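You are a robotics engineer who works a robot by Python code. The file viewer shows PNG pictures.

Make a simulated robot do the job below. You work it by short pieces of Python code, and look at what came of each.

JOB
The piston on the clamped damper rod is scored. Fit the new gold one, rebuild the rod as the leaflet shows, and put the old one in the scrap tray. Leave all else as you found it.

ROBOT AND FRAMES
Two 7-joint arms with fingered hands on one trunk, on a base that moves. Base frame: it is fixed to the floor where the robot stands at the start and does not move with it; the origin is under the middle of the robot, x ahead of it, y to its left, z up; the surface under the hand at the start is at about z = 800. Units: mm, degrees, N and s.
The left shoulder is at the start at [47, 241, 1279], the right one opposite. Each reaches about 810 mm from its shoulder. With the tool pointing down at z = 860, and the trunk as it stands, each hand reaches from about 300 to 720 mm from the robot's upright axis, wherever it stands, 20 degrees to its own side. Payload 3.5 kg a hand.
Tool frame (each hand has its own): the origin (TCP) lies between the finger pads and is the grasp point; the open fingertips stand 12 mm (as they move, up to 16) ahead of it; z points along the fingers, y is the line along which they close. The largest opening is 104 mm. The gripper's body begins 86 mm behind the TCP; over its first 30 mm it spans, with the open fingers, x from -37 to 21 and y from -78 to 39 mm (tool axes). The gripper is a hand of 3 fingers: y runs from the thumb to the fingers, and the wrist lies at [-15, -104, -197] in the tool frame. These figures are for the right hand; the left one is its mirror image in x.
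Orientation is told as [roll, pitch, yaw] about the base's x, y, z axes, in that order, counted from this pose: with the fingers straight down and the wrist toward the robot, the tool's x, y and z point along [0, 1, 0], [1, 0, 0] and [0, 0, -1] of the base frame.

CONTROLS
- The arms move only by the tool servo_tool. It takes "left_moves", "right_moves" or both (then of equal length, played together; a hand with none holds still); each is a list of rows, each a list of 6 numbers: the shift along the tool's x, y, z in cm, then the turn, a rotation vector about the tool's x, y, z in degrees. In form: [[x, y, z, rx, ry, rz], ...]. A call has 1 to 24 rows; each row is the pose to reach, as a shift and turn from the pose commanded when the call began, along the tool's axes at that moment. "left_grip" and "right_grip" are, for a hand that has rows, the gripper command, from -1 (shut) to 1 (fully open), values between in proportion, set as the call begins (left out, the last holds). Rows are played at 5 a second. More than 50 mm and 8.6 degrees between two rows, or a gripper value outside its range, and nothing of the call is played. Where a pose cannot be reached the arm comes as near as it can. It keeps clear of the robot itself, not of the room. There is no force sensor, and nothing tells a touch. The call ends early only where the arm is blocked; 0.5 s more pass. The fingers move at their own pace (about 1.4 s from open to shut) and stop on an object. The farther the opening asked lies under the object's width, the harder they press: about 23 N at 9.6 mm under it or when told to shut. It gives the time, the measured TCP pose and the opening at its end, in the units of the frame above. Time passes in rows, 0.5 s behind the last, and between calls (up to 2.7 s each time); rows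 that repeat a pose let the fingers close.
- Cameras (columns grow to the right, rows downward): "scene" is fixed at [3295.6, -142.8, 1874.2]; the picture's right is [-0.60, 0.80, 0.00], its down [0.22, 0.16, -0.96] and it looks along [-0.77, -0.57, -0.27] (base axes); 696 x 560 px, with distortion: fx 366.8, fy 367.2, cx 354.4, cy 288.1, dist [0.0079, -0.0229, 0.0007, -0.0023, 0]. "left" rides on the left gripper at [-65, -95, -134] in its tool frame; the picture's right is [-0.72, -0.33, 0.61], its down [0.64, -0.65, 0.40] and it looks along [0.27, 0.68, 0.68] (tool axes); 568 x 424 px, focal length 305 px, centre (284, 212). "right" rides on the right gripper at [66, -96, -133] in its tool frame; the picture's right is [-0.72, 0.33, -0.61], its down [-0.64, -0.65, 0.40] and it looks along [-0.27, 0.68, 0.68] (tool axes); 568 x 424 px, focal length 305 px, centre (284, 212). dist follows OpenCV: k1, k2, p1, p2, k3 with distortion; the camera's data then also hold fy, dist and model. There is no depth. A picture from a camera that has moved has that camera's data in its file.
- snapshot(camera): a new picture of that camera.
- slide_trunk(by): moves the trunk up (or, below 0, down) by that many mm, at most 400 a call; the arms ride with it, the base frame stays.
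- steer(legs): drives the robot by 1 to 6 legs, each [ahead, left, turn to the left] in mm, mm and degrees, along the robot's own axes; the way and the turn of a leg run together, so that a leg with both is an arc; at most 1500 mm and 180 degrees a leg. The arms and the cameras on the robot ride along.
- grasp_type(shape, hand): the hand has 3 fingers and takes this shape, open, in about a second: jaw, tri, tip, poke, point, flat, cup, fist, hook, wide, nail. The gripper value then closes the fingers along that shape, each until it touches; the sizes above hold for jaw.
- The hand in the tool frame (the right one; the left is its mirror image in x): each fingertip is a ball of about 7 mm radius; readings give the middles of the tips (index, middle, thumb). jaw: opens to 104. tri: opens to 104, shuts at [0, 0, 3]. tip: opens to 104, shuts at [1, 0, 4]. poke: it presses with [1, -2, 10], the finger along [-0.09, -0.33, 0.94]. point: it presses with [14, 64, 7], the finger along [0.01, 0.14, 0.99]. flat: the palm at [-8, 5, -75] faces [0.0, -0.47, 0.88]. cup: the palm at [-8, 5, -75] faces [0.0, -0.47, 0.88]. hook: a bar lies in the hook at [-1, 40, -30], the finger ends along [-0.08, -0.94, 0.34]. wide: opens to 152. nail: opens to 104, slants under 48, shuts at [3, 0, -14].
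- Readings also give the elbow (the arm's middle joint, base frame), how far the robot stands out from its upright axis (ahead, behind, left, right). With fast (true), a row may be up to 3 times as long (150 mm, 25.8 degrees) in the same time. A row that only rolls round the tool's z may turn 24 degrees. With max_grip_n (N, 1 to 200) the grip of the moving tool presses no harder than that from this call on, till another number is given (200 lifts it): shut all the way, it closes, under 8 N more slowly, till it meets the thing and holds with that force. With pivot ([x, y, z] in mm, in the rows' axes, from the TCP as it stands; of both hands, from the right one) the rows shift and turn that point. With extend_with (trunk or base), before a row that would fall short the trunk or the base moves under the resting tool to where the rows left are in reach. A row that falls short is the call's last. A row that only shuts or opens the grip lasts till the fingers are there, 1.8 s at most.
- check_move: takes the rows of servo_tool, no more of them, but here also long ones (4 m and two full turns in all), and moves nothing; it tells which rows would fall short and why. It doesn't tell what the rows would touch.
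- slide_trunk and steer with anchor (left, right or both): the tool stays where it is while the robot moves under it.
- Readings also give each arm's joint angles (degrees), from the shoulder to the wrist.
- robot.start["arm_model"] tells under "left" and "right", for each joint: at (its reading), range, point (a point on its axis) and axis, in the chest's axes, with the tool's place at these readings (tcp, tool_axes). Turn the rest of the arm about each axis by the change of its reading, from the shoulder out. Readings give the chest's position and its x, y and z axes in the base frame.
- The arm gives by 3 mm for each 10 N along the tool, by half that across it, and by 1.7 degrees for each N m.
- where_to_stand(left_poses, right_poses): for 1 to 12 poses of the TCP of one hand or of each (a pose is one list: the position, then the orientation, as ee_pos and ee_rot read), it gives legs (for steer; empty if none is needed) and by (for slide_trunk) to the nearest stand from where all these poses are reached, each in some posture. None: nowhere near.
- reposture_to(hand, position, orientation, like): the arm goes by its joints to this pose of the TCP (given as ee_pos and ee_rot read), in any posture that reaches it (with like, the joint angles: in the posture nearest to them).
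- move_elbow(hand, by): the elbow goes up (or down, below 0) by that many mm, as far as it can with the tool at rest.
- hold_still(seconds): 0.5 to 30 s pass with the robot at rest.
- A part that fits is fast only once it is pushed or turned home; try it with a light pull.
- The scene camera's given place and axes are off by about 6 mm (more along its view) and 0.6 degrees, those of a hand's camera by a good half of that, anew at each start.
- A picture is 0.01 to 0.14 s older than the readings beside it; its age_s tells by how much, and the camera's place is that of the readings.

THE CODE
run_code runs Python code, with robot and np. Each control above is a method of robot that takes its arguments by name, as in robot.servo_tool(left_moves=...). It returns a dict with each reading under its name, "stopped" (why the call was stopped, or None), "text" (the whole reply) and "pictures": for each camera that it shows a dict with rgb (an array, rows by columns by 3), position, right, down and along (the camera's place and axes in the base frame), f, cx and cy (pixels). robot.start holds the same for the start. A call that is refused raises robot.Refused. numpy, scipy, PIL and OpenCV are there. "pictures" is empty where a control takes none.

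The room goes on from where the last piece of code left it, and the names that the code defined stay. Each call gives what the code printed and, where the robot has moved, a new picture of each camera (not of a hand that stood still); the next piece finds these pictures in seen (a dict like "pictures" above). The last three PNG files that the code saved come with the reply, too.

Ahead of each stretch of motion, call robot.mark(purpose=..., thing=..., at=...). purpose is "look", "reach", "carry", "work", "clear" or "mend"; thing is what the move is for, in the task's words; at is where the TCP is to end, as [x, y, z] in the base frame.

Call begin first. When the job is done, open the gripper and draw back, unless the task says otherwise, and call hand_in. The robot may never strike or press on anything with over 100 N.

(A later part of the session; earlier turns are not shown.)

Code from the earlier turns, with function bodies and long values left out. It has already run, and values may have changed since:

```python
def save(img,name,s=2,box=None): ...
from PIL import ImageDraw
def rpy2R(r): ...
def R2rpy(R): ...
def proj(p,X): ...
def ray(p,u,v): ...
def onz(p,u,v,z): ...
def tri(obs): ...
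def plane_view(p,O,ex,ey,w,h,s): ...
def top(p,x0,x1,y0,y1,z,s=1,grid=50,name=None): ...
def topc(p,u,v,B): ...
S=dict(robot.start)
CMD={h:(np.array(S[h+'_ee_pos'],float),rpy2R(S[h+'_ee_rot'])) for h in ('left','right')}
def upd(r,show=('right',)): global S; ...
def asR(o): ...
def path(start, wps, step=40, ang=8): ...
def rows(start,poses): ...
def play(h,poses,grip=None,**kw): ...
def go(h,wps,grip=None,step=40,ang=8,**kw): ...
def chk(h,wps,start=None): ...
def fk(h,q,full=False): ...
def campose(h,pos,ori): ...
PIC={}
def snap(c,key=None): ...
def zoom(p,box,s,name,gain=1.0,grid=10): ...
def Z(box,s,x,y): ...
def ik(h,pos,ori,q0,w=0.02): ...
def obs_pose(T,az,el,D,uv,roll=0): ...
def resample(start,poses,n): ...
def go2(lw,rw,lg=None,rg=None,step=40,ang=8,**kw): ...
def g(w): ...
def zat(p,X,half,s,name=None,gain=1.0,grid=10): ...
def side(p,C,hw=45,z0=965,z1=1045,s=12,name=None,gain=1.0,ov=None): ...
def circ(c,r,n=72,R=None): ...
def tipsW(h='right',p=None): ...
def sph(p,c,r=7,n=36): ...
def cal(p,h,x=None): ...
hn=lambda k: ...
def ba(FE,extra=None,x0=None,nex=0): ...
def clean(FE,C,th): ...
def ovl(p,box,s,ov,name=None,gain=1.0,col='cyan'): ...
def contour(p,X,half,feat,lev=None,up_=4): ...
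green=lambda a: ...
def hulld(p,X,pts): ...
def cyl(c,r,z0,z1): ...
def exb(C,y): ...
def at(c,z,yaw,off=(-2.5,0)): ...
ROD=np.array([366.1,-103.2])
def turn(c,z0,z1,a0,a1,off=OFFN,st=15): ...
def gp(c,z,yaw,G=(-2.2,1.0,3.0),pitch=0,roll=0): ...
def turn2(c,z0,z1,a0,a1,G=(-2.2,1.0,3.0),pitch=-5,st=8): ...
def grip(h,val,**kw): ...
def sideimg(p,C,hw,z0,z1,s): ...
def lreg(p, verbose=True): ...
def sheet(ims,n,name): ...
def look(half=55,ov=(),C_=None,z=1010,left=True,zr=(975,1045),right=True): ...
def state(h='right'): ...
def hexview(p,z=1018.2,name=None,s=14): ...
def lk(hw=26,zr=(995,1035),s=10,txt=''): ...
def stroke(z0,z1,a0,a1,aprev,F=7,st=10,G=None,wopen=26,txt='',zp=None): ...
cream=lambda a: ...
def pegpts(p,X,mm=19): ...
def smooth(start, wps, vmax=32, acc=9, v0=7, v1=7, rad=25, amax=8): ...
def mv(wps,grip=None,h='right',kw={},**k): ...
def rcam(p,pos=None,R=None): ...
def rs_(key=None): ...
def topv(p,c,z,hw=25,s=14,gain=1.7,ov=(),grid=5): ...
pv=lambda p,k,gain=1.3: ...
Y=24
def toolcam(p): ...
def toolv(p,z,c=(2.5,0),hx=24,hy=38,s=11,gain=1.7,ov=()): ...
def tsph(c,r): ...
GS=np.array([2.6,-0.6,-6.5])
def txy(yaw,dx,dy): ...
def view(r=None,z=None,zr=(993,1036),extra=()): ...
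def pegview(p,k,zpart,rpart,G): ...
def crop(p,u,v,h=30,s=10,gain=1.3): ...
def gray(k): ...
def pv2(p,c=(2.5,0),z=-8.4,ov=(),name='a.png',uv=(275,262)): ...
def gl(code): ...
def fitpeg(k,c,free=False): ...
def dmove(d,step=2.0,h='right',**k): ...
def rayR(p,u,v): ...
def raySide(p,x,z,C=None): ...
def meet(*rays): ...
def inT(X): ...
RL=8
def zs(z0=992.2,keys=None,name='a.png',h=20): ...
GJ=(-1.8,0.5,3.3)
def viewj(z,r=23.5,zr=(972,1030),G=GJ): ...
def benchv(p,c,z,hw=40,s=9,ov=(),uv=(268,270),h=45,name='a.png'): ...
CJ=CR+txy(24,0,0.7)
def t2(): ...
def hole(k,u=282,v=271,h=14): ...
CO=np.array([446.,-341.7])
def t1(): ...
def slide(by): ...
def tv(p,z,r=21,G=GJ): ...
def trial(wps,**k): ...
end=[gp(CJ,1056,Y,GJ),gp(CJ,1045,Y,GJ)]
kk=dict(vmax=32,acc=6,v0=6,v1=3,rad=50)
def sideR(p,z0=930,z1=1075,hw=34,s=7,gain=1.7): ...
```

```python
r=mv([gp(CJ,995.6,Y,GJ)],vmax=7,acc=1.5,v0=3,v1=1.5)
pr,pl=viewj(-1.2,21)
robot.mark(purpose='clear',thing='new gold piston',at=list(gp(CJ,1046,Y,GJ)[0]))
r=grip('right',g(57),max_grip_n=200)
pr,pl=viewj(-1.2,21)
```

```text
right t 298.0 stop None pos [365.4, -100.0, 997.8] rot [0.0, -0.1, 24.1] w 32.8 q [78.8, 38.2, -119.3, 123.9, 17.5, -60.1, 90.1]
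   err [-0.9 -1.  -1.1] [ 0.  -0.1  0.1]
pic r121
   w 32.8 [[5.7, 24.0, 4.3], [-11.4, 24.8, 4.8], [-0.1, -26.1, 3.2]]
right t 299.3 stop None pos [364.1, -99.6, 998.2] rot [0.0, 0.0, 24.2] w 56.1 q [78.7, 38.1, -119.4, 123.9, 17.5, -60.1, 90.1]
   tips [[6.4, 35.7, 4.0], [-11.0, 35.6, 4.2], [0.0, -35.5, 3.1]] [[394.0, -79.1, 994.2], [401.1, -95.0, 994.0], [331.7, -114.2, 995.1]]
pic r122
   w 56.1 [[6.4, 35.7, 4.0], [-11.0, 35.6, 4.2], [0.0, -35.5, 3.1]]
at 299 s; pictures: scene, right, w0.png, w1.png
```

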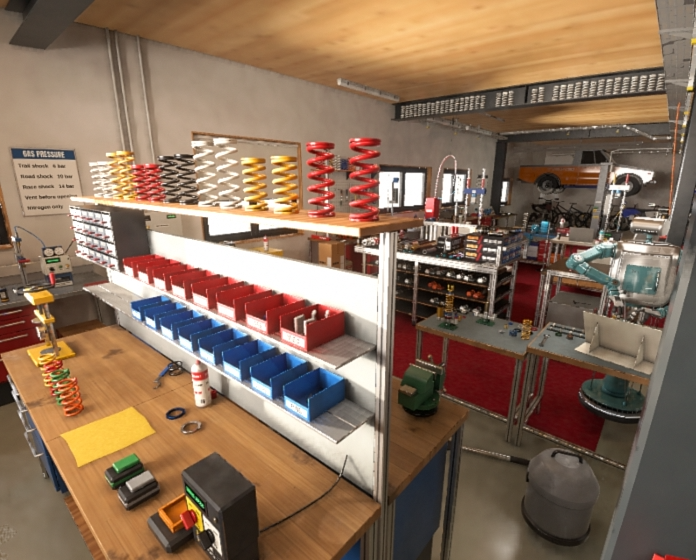

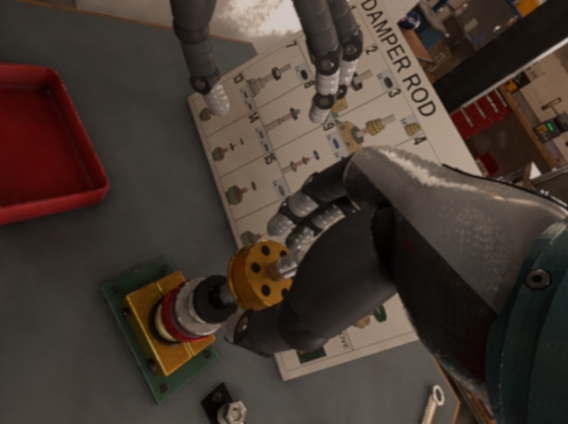

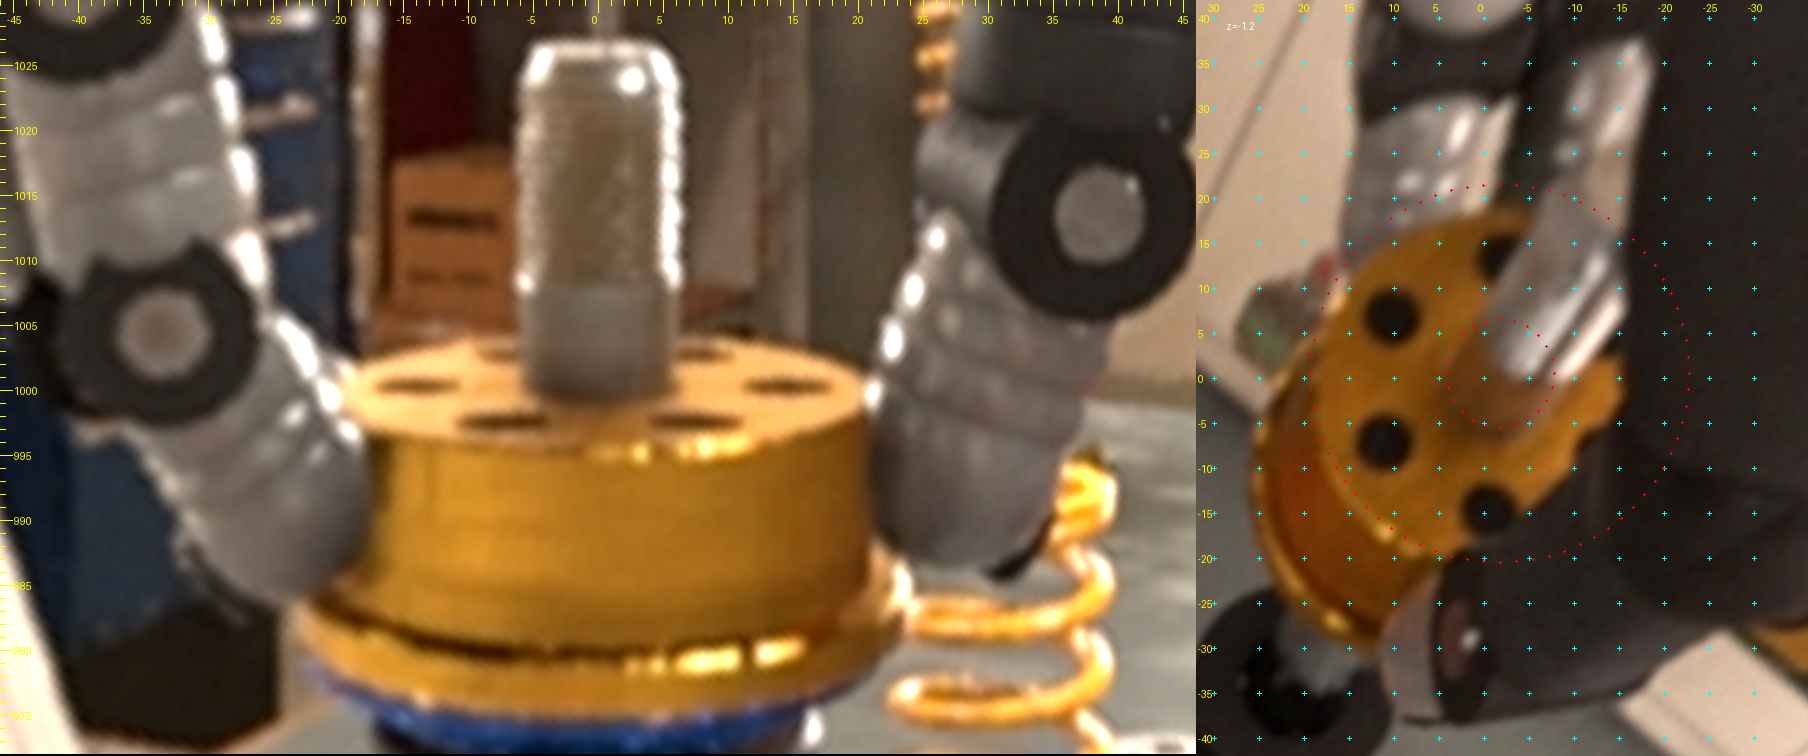

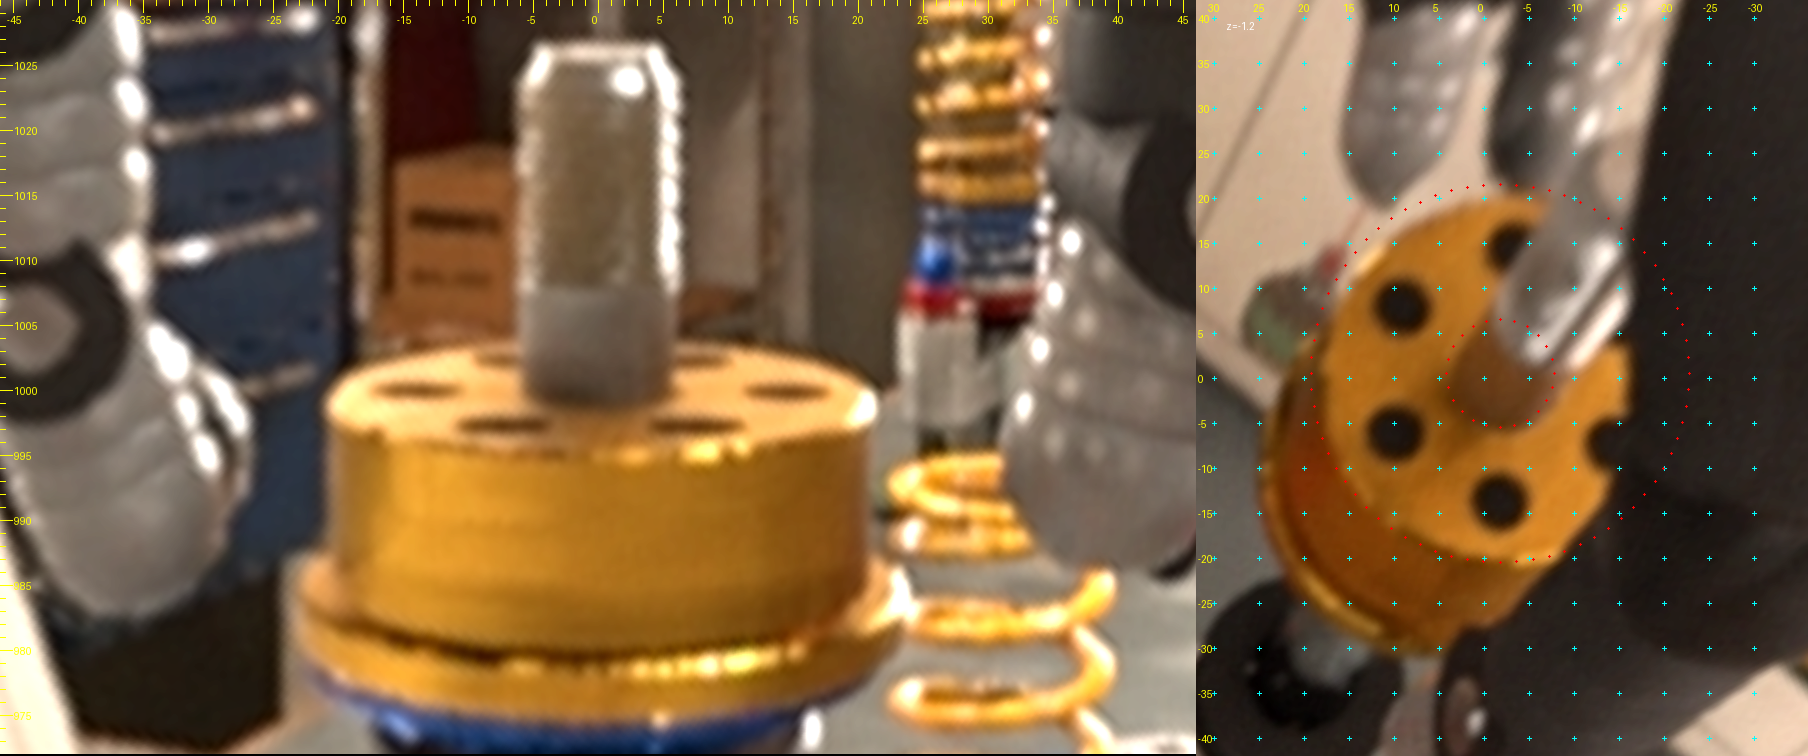

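```python
CB2=np.array([430.5,-416.3])+txy(24,0,1.0)
robot.mark(purpose='reach',thing='green band',at=list(gp(CB2,811,Y,GJ)[0]))
wps=[gp(CJ,1049,Y,GJ),gp((385,-230),1040,Y,GJ),gp(CB2,880,Y,GJ),gp(CB2,826,Y,GJ)]
kk=dict(vmax=36,acc=8,v0=6,v1=5,rad=45)
t_=trial(wps,**kk); print(t_)
if t_.startswith('every'):
    r=mv(wps,**kk); print(S['right_joint angles'])
    pr=rs_(); benchv(pr,CB2,812,ov=[circ([*CB2,800],23.3),circ([*CB2,812],23.3)],uv=(258,275))
```

```text
every row is in reach | 
right t 303.1 stop None pos [428.7, -414.8, 829.6] rot [0.1, 0.0, 24.2] w 56.2 q [54.1, 53.1, -113.0, 60.1, 24.3, 9.9, 59.3]
   err [-1.5 -0.3  0.3] [0.1 0.  0.2]
[54.1, 53.1, -113.0, 60.1, 24.3, 9.9, 59.3]
pic r123
at 303 s; pictures: scene, right, a.png
```

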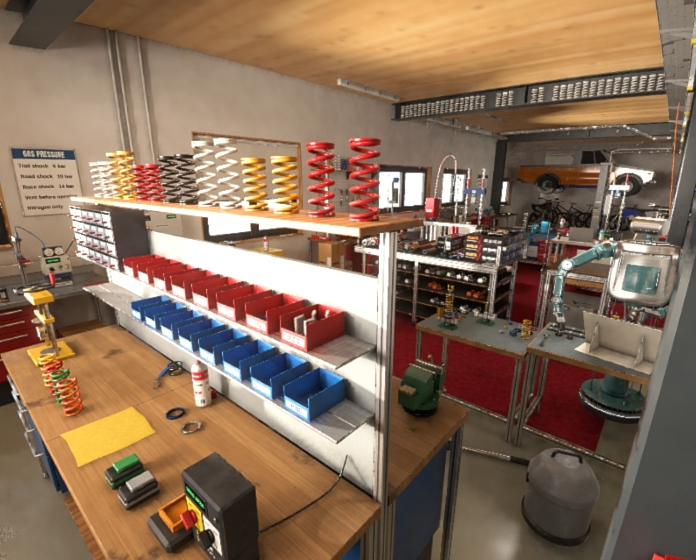

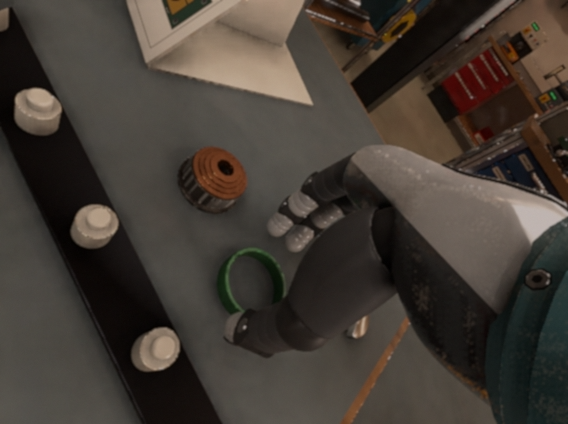

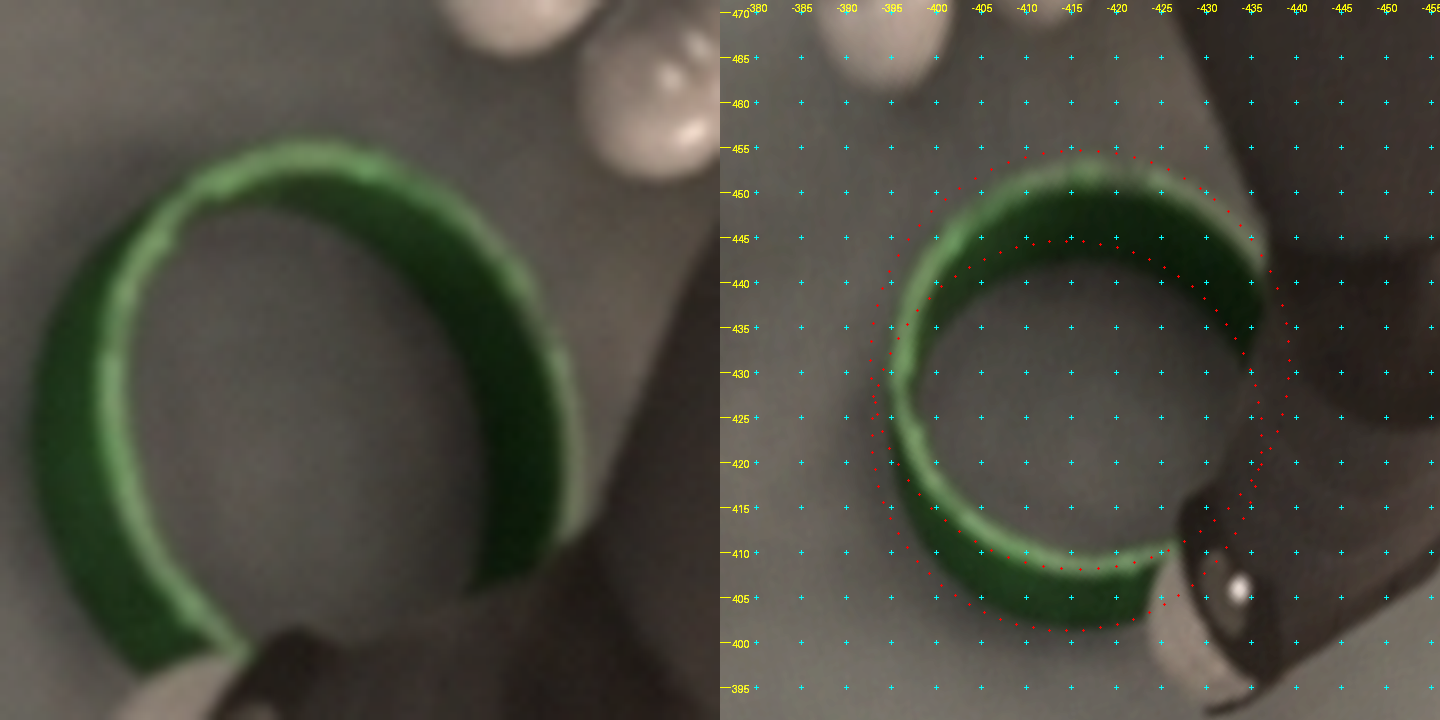

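```python
CB3=CB2+txy(24,-1.4,0)
r=mv([gp(CB3,811,Y,GJ)],vmax=7,acc=3,v0=4,v1=3)
r=grip('right',g(41),max_grip_n=2.5)
robot.mark(purpose='carry',thing='green band',at=list(gp(CJ,996,Y,GJ)[0]))
pa=rs_()
r=mv([gp(CB3,835,Y,GJ)],vmax=10,acc=3,v0=3,v1=9)
pr=rs_(); sheet([tv(pa,2.3,23.3),tv(pr,2.3,23.3),tv(PIC['r107'],2.3,23.3)],3,'a.png')
```

```text
right t 304.1 stop None pos [428.3, -415.1, 813.5] rot [0.0, 0.0, 24.2] w 56.2 q [51.0, 50.1, -111.6, 54.2, 24.7, 12.5, 58.9]
   err [-2.5  0.6 -0.8] [0.  0.  0.2]
right t 305.4 stop None pos [428.2, -414.9, 813.6] rot [0.0, 0.0, 24.2] w 41.0 q [51.0, 50.1, -111.6, 54.3, 24.7, 12.4, 58.8]
   tips [[5.7, 27.3, 3.4], [-11.0, 29.1, 3.8], [0.5, -29.0, 2.6]] [[450.8, -398.5, 810.2], [459.3, -413.0, 809.8], [401.5, -426.3, 811.0]]
pic r124
right t 306.7 stop None pos [429.9, -415.3, 835.2] rot [0.0, 0.0, 24.2] w 40.4 q [55.6, 54.4, -114.0, 62.2, 23.8, 9.1, 60.0]
   err [-0.9  0.4 -3.1] [0.  0.  0.2]
pic r125
at 307 s; pictures: scene, right, a.png
```

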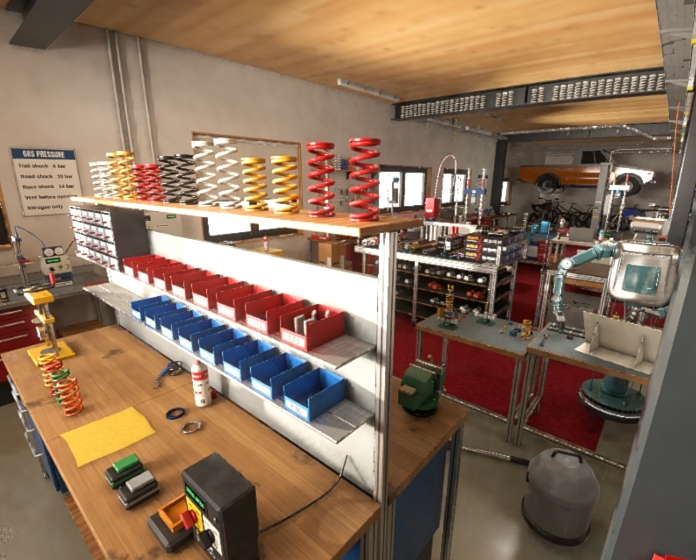

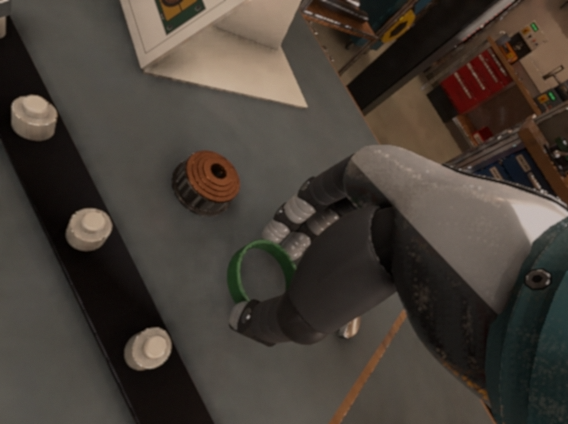

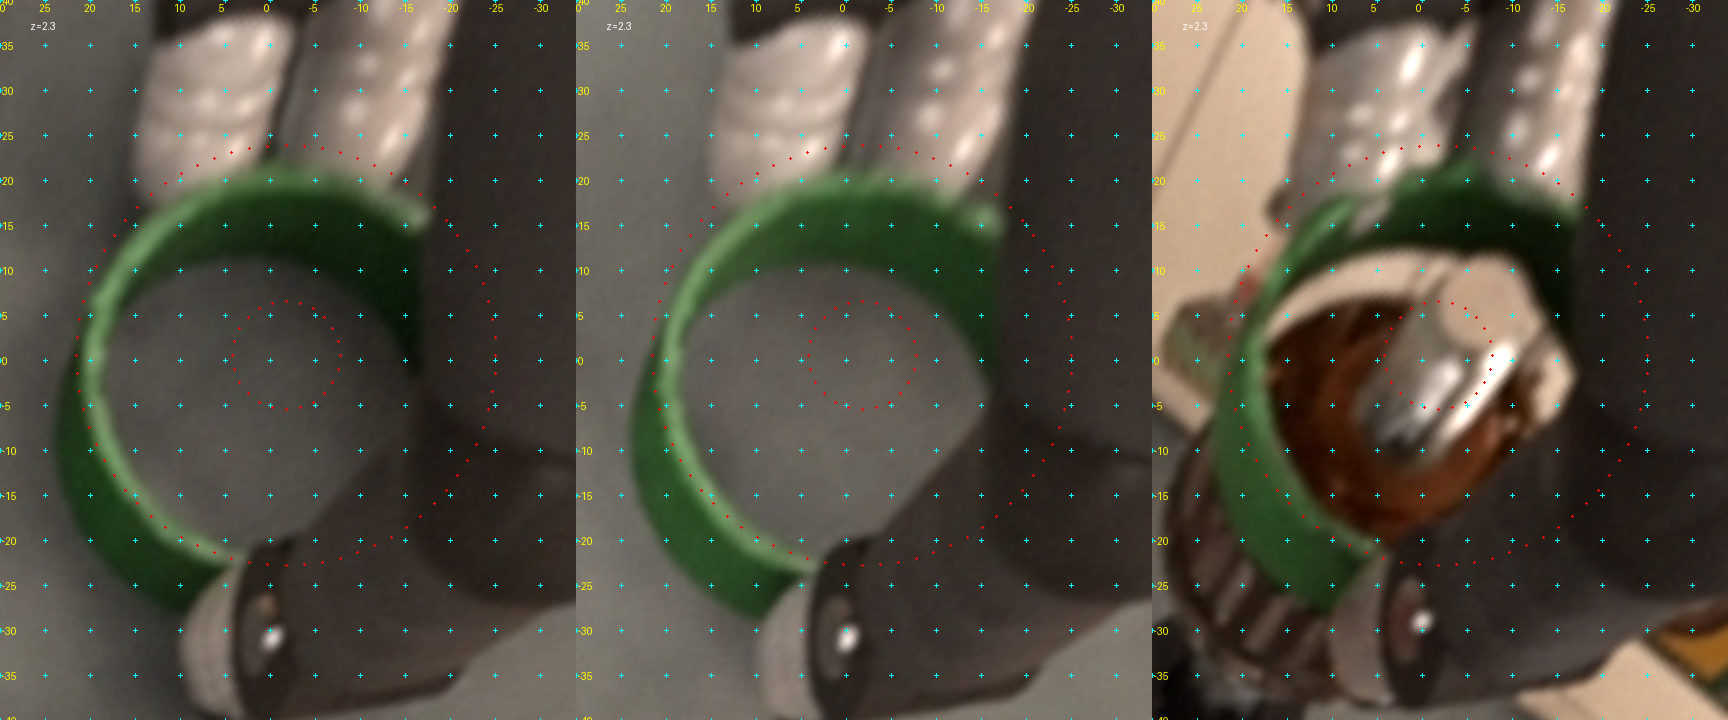

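```python
r=mv([gp(CB3+[-2,4],868,Y,GJ)],vmax=14,acc=4,v0=7,v1=12)
pb=rs_(); sheet([tv(pa,2.3,23.3),tv(pr,2.3,23.3),tv(pb,2.3,23.3)],3,'a.png'); print(S['right_gripper_width'])
```

```text
right t 307.7 stop None pos [425.2, -412.5, 870.1] rot [-0.2, -0.1, 24.1] w 40.4 q [62.8, 59.7, -118.5, 72.5, 22.8, 4.8, 61.5]
   err [-3.6 -0.8 -1.2] [-0.1 -0.2  0.1]
pic r126
40.4
at 308 s; pictures: scene, right, a.png
```

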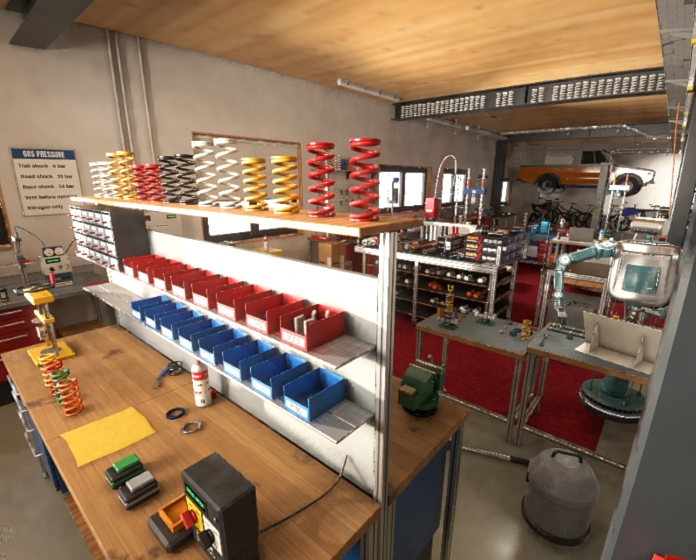

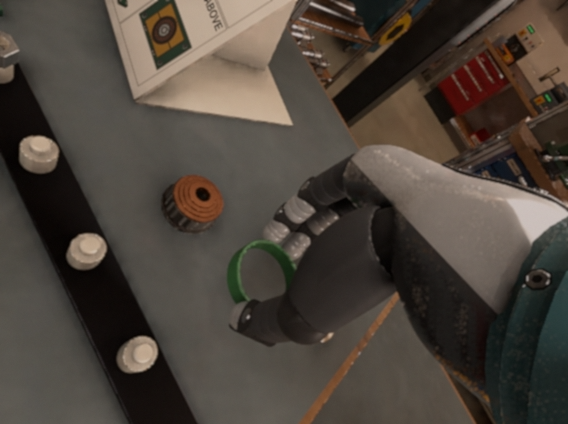

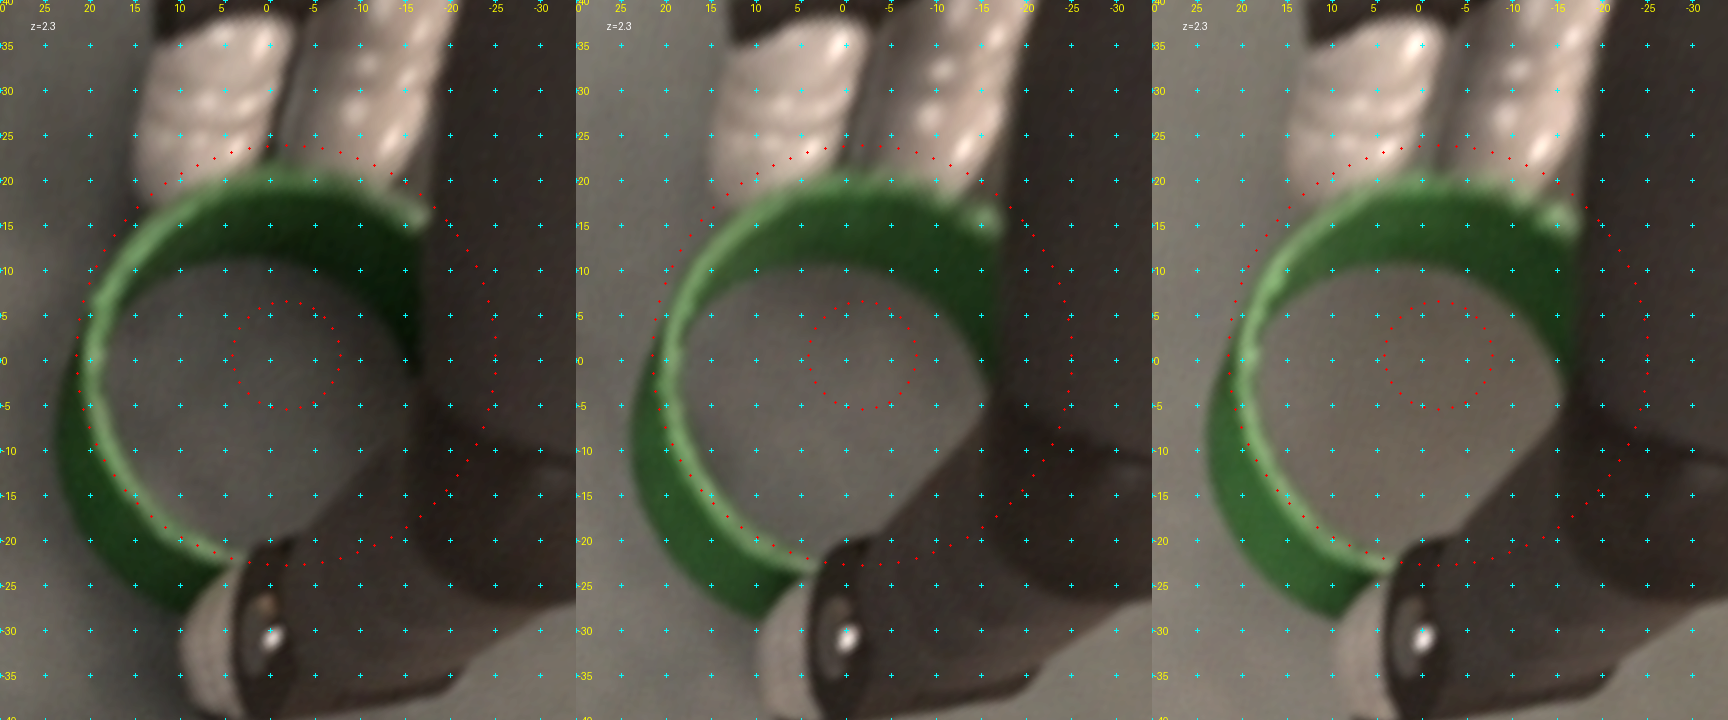

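```python
wps=[gp((385,-230),1050,Y,GJ),gp(CJ,1054,Y,GJ),gp(CJ,1016,Y,GJ)]
kk=dict(vmax=32,acc=7,v0=10,v1=3,rad=45)
t_=trial(wps,**kk); print(t_)
if t_.startswith('every'):
    r=mv(wps,**kk); print(S['right_joint angles'])
    pr,pl=viewj(2.3,23.3); sideR(pr,950,1045,hw=40,s=10).save('a.png')
```

```text
every row is in reach | 
right t 311.4 stop None pos [365.0, -99.6, 1017.2] rot [-0.1, -0.1, 24.2] w 40.0 q [77.2, 40.2, -114.0, 126.1, 20.8, -62.5, 85.4]
   err [-1.3 -0.6 -2.1] [-0.1 -0.1  0.2]
[77.2, 40.2, -114.0, 126.1, 20.8, -62.5, 85.4]
pic r127
   w 40.0 [[6.2, 27.3, 4.6], [-10.7, 28.1, 3.9], [0.3, -29.9, 3.8]]
at 311 s; pictures: scene, right, w2.png, a.png
```

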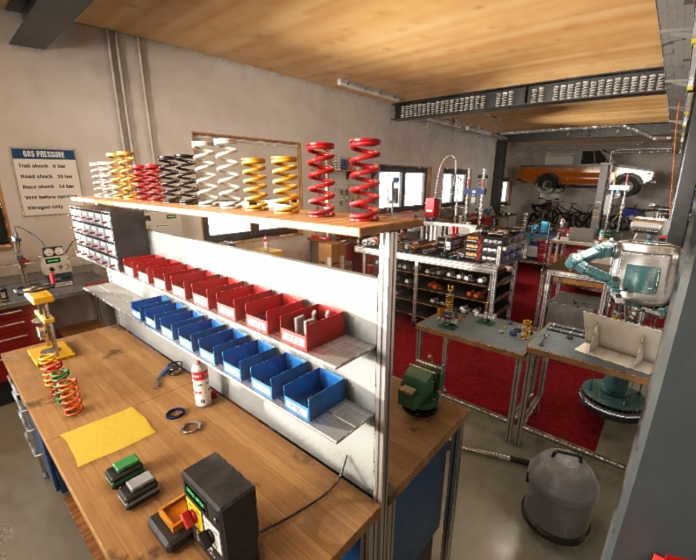

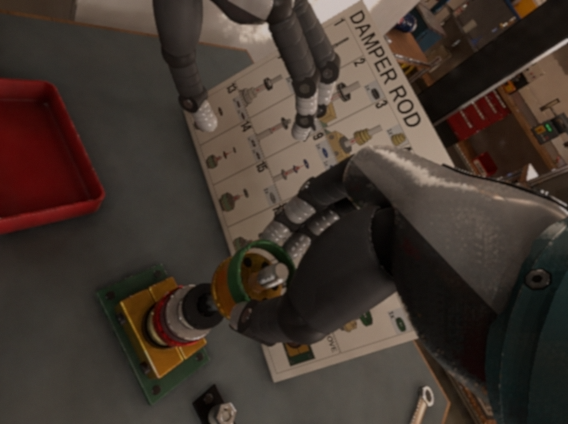

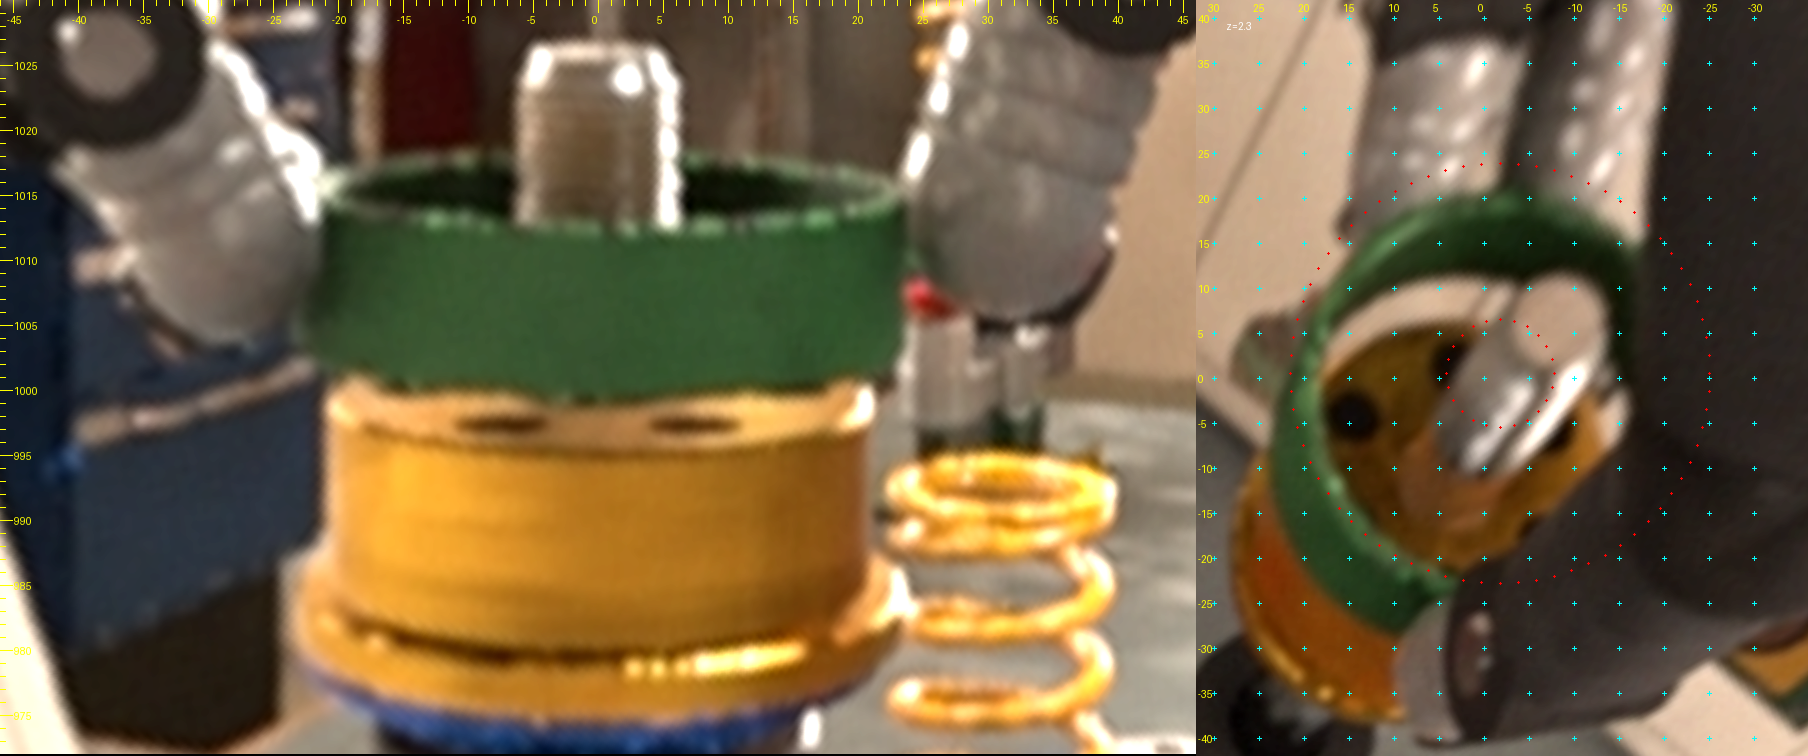

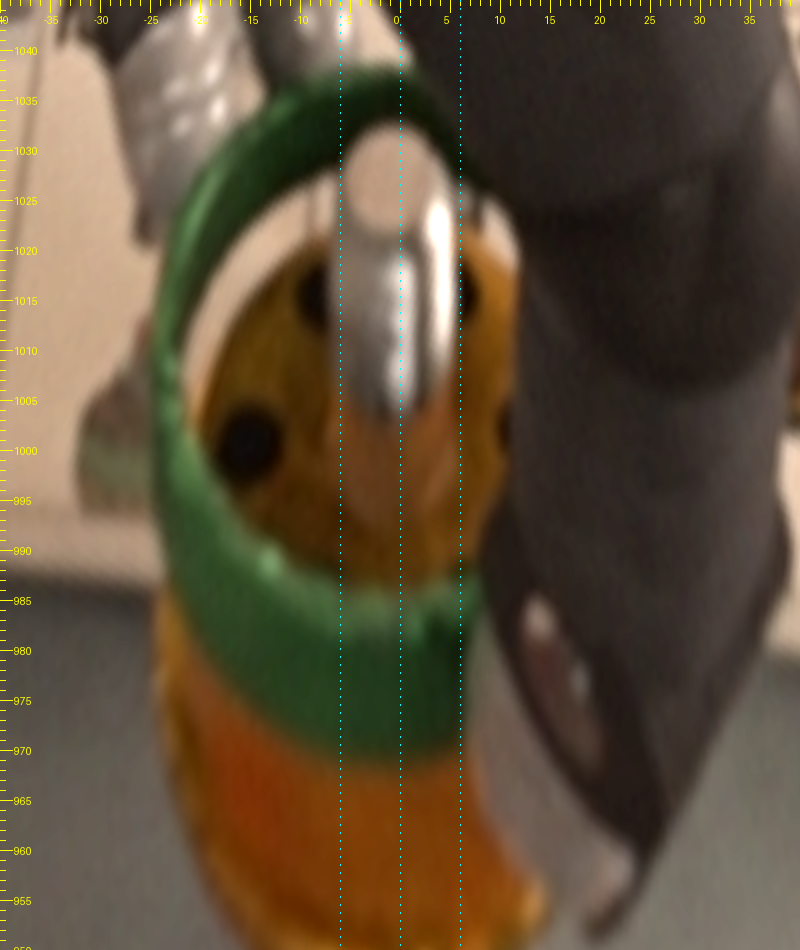

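```python
CJ2=CJ+txy(24,-0.9,0.1)
r=go('right',[gp(CJ2,1014.5,Y,GJ),(*gp(CJ2,1008,Y,GJ),1.7)])
pr,pl=viewj(2.3,23.3)
```

```text
right t 312.7 stop None pos [364.7, -100.0, 1010.1] rot [-0.1, -0.1, 24.2] w 40.0 q [75.9, 40.1, -114.3, 125.2, 19.3, -61.9, 85.5]
   err [-2.1 -0.2 -1.2] [-0.1 -0.1  0.2]
pic r128
   w 40.0 [[6.2, 27.3, 4.6], [-10.7, 28.1, 3.9], [0.3, -29.9, 3.8]]
at 313 s; pictures: scene, right, w0.png
```

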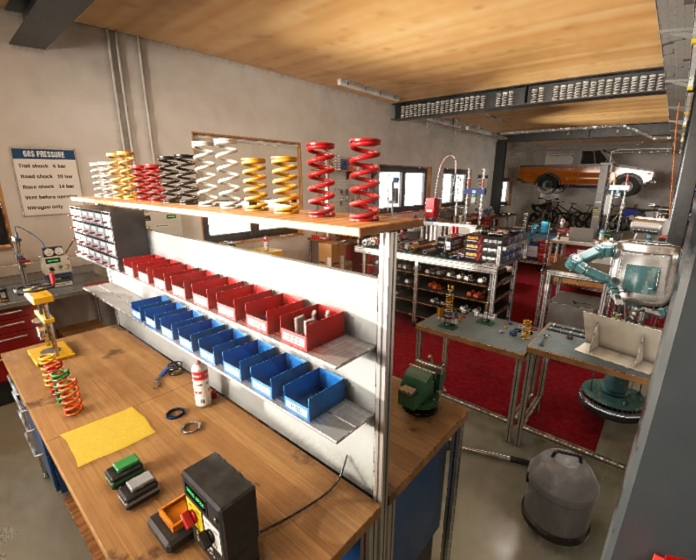

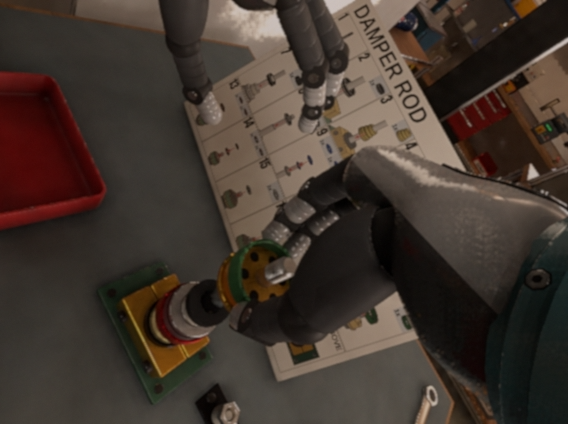

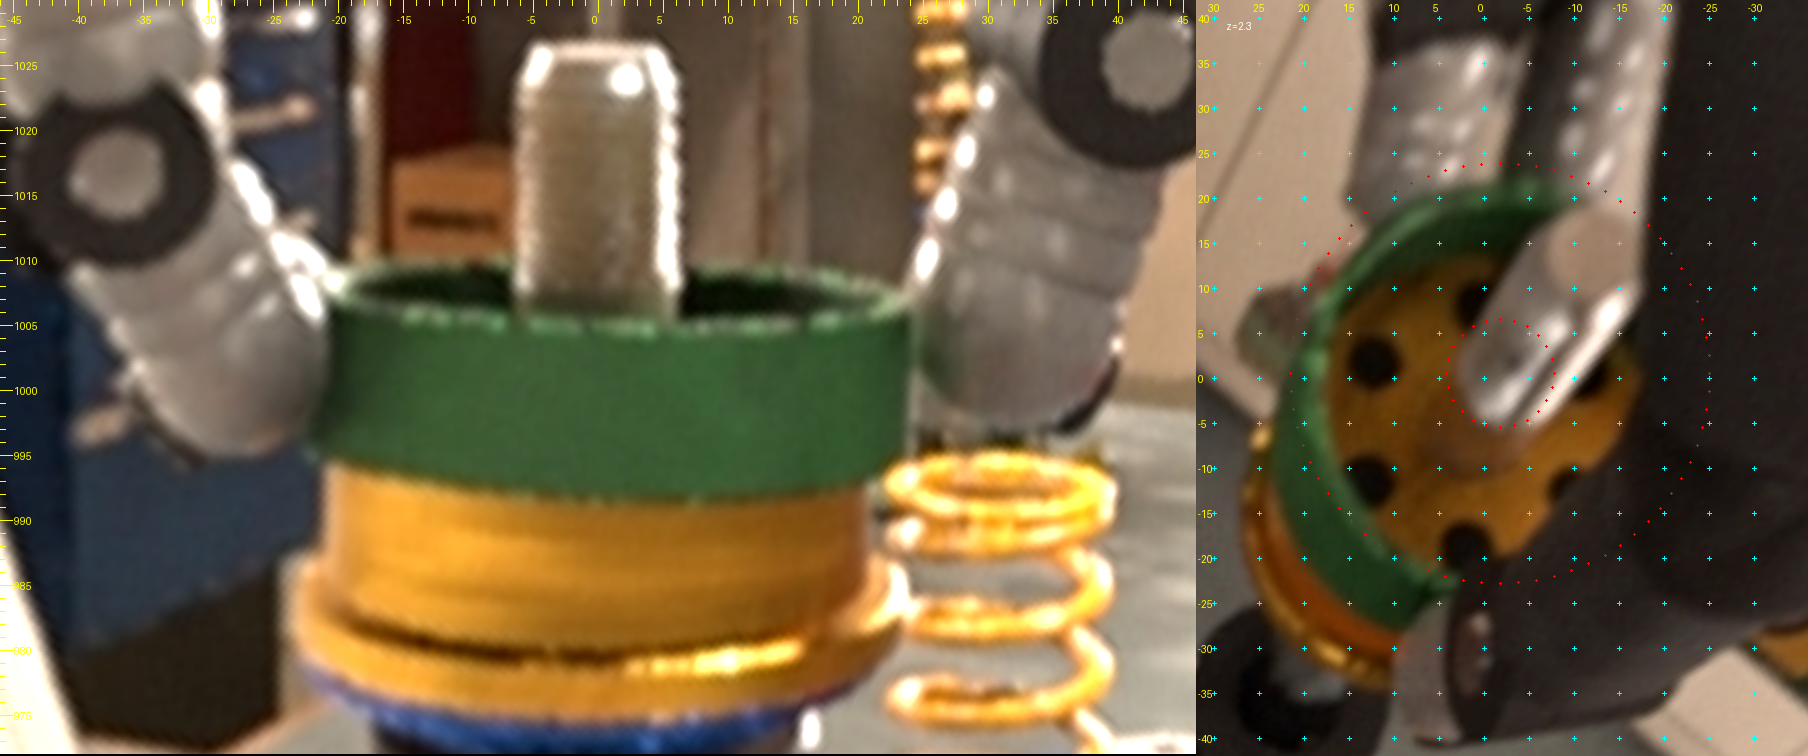

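```python
r=mv([gp(CJ2+txy(24,0,0.3),997.0,Y,GJ)],vmax=3.5,acc=1,v0=2,v1=1.5)
robot.mark(purpose='clear',thing='green band',at=list(gp(CJ,1050,Y,GJ)[0]))
r=grip('right',g(57),max_grip_n=200)
pr,pl=viewj(2.3,23.3)
```

```text
right t 314.2 stop None pos [365.8, -100.3, 997.7] rot [-0.1, -0.1, 24.2] w 40.2 q [74.4, 39.9, -114.5, 123.4, 17.9, -60.8, 85.6]
   err [-1.3 -0.6 -2.6] [-0.1 -0.1  0.2]
right t 315.3 stop None pos [365.8, -100.5, 997.3] rot [-0.1, -0.1, 24.2] w 56.8 q [74.4, 39.9, -114.5, 123.4, 17.8, -60.7, 85.6]
   tips [[6.2, 35.4, 4.0], [-10.8, 36.1, 3.9], [0.7, -35.6, 3.0]] [[395.6, -80.3, 993.4], [403.2, -95.6, 993.5], [333.0, -114.5, 994.2]]
pic r129
   w 56.8 [[6.2, 35.4, 4.0], [-10.8, 36.1, 3.9], [0.7, -35.6, 3.0]]
at 315 s; pictures: scene, right, w1.png
```

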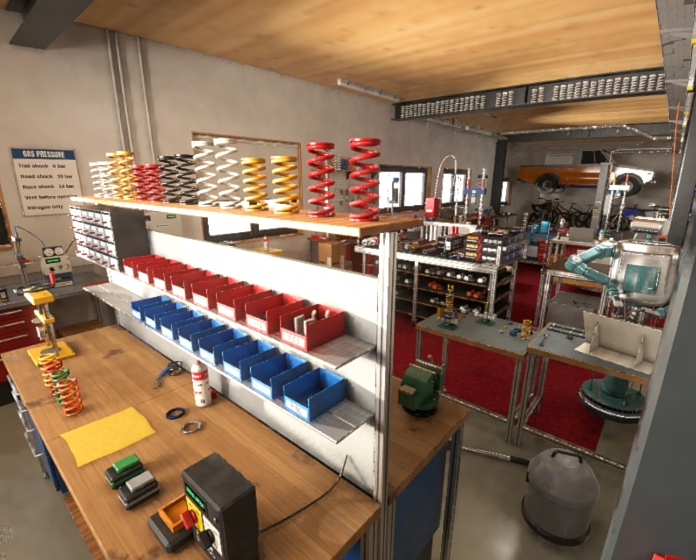

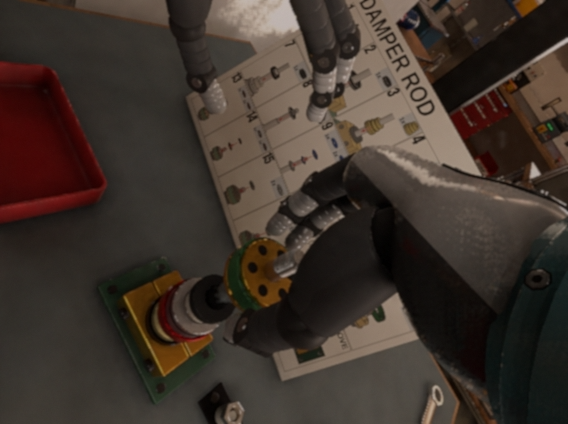

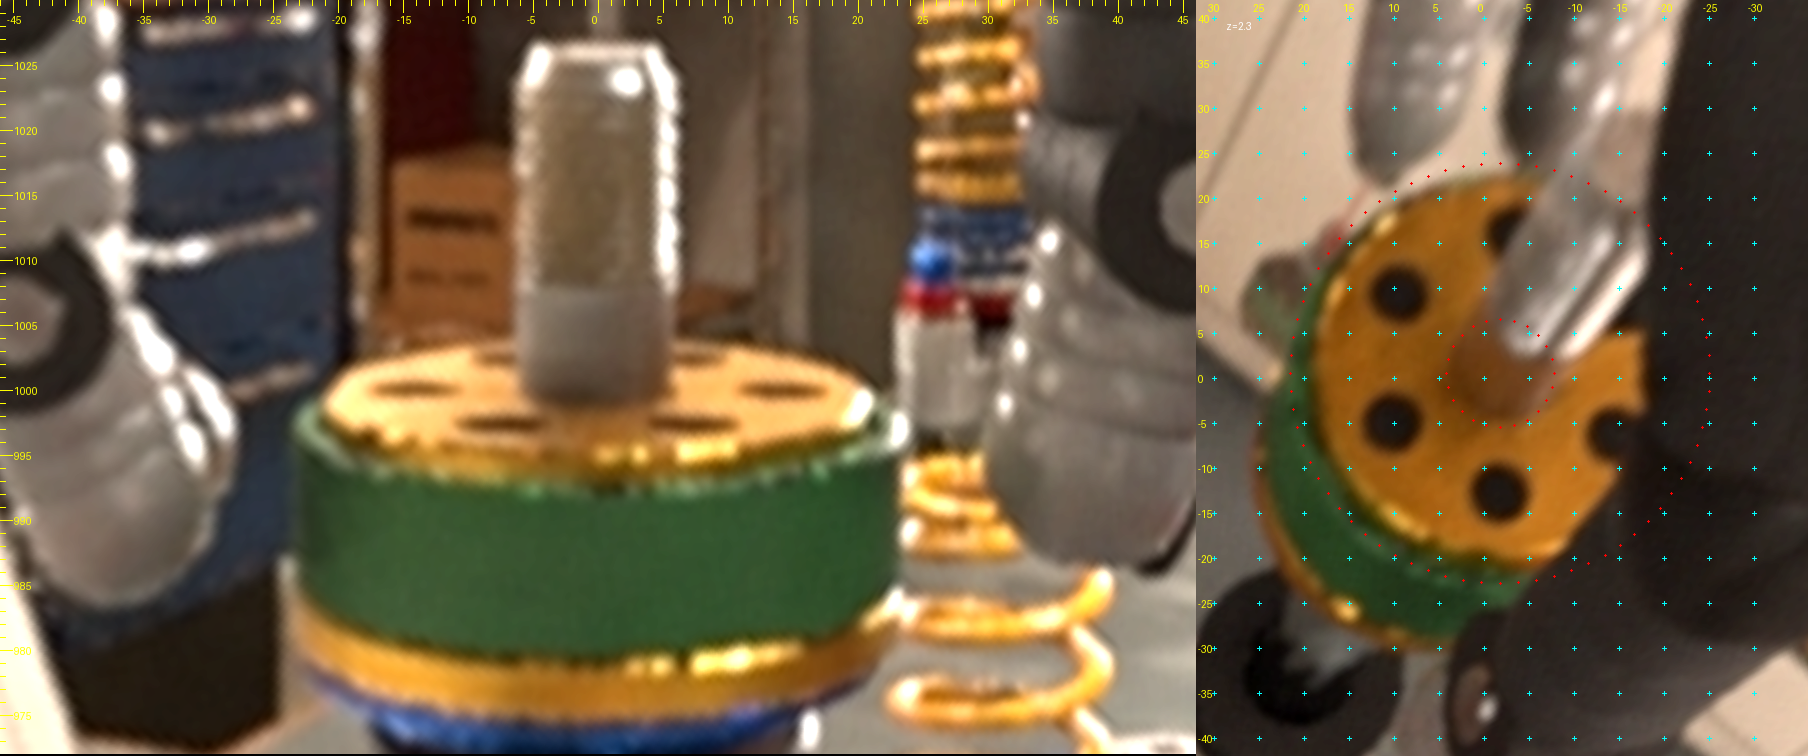

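```python
r=mv([gp(CJ,1048,Y,GJ)],vmax=20,acc=6,v0=5,v1=8)
GT=(1.5,-26.3,-7.65); YP=-45; PP=2.0
dP=txy(YP,0,1)
robot.mark(purpose='reach',thing='copper shims',at=list(gp(CO-24*dP,818.6,YP,GT,PP,RL)[0]))
r=robot.grasp_type(shape='nail',hand='right'); upd(r,('right',))
wps=[gp((385,-225),1050,10,GS,0,3),gp(CO+[-12,-5],900,-35,GS,PP,RL),gp(CO-24*dP,860,YP,GT,PP,RL),gp(CO-24*dP,835,YP,GT,PP,RL)]
kk=dict(vmax=34,acc=8,v0=8,v1=4,rad=45)
t_=trial(wps,**kk); print(t_)
def leafclear(poses):
    # distance of camera, wrist and knuckles to the leaflet sheet
    a=np.array([570,167,800.]);b=np.array([452,-243,800.]); e=(b-a)/np.linalg.norm(b-a); n0=np.array([-e[1],e[0],0]); n0*=np.sign(n0[0]); u=np.array([0,0,1.])*np.cos(.35)+n0*np.sin(.35)
    out={}
    for nm,pt in dict(cam=(66,-96,-133),wrist=(-15,-104,-197),kn=(6,66,-40),body=(21,39,-100)).items():
        ds=[]
        for p_,R_ in poses:
            X=p_+R_@np.array(pt)-a; s_=np.clip(X@e,0,np.linalg.norm(b-a)); t_=np.clip(X@u,0,280); ds.append(np.linalg.norm(X-s_*e-t_*u))
        out[nm]=round(min(ds))
    return out
print(leafclear(smooth(CMD['right'],wps,**kk)))
```

```text
right t 316.7 stop None pos [364.2, -99.7, 1050.0] rot [-0.1, -0.1, 24.2] w 56.1 q [82.0, 41.8, -112.3, 130.7, 26.4, -64.8, 83.9]
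   err [-2.1 -0.7 -1.3] [-0.1 -0.1  0.2]
right t 317.6 stop None pos [364.5, -99.7, 1049.8] rot [-0.1, -0.1, 24.2] w 97.4 q [82.0, 41.8, -112.3, 130.6, 26.4, -64.8, 83.9]
every row is in reach | 
{'cam': 91, 'wrist': 177, 'kn': 59, 'body': 89}
at 318 s; pictures: scene, right
```

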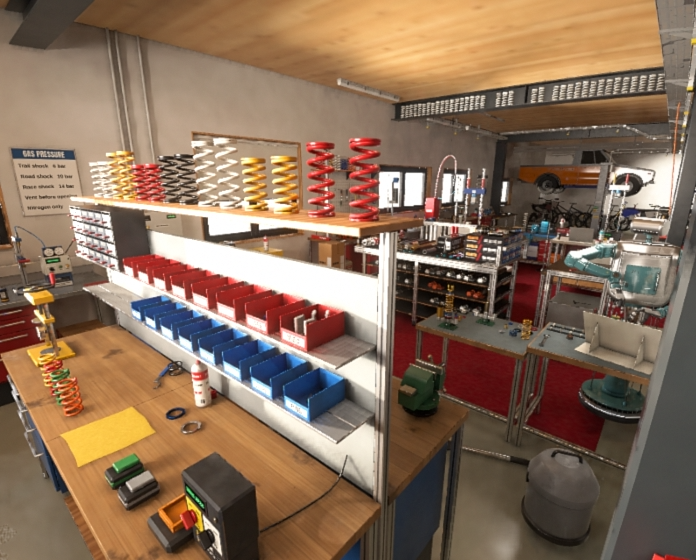

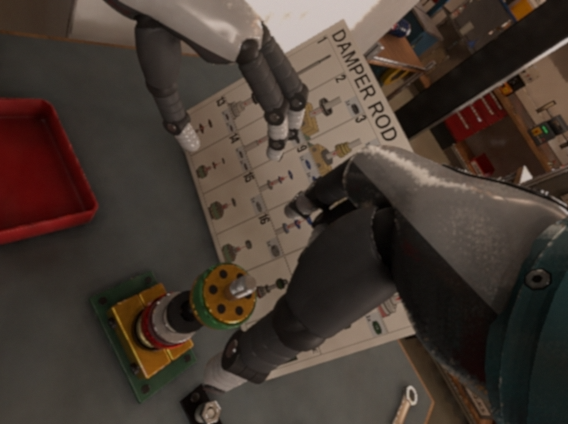

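```python
r=mv(wps,grip=g(46),**kk); print(S['right_joint angles'],S['right_fingertips'])
ZT=817.7
def stackov(c,cs=None,zt=ZT):
    cs=c if cs is None else cs
    return [circ([*c,800],23),circ([*c,zt],21),circ([*cs,zt+2],20),circ([*cs,zt+8],6.2,24)]
pr=rs_(); benchv(pr,CO,ZT+2,ov=stackov(CO),uv=(262,272))
```

```text
right t 323.4 stop None pos [445.5, -345.8, 824.9] rot [8.0, 2.0, -44.9] w 45.7 q [51.5, 43.4, -105.8, 76.5, 14.7, -50.5, 131.2]
   err [-1.6 -2.4 -1.4] [0.  0.  0.1]
[51.5, 43.4, -105.8, 76.5, 14.7, -50.5, 131.2] [[1.2, 30.0, -14.0], [-9.0, -4.3, -47.2], [1.1, -31.3, -14.7]]
pic r130
at 323 s; pictures: scene, right, a.png
```

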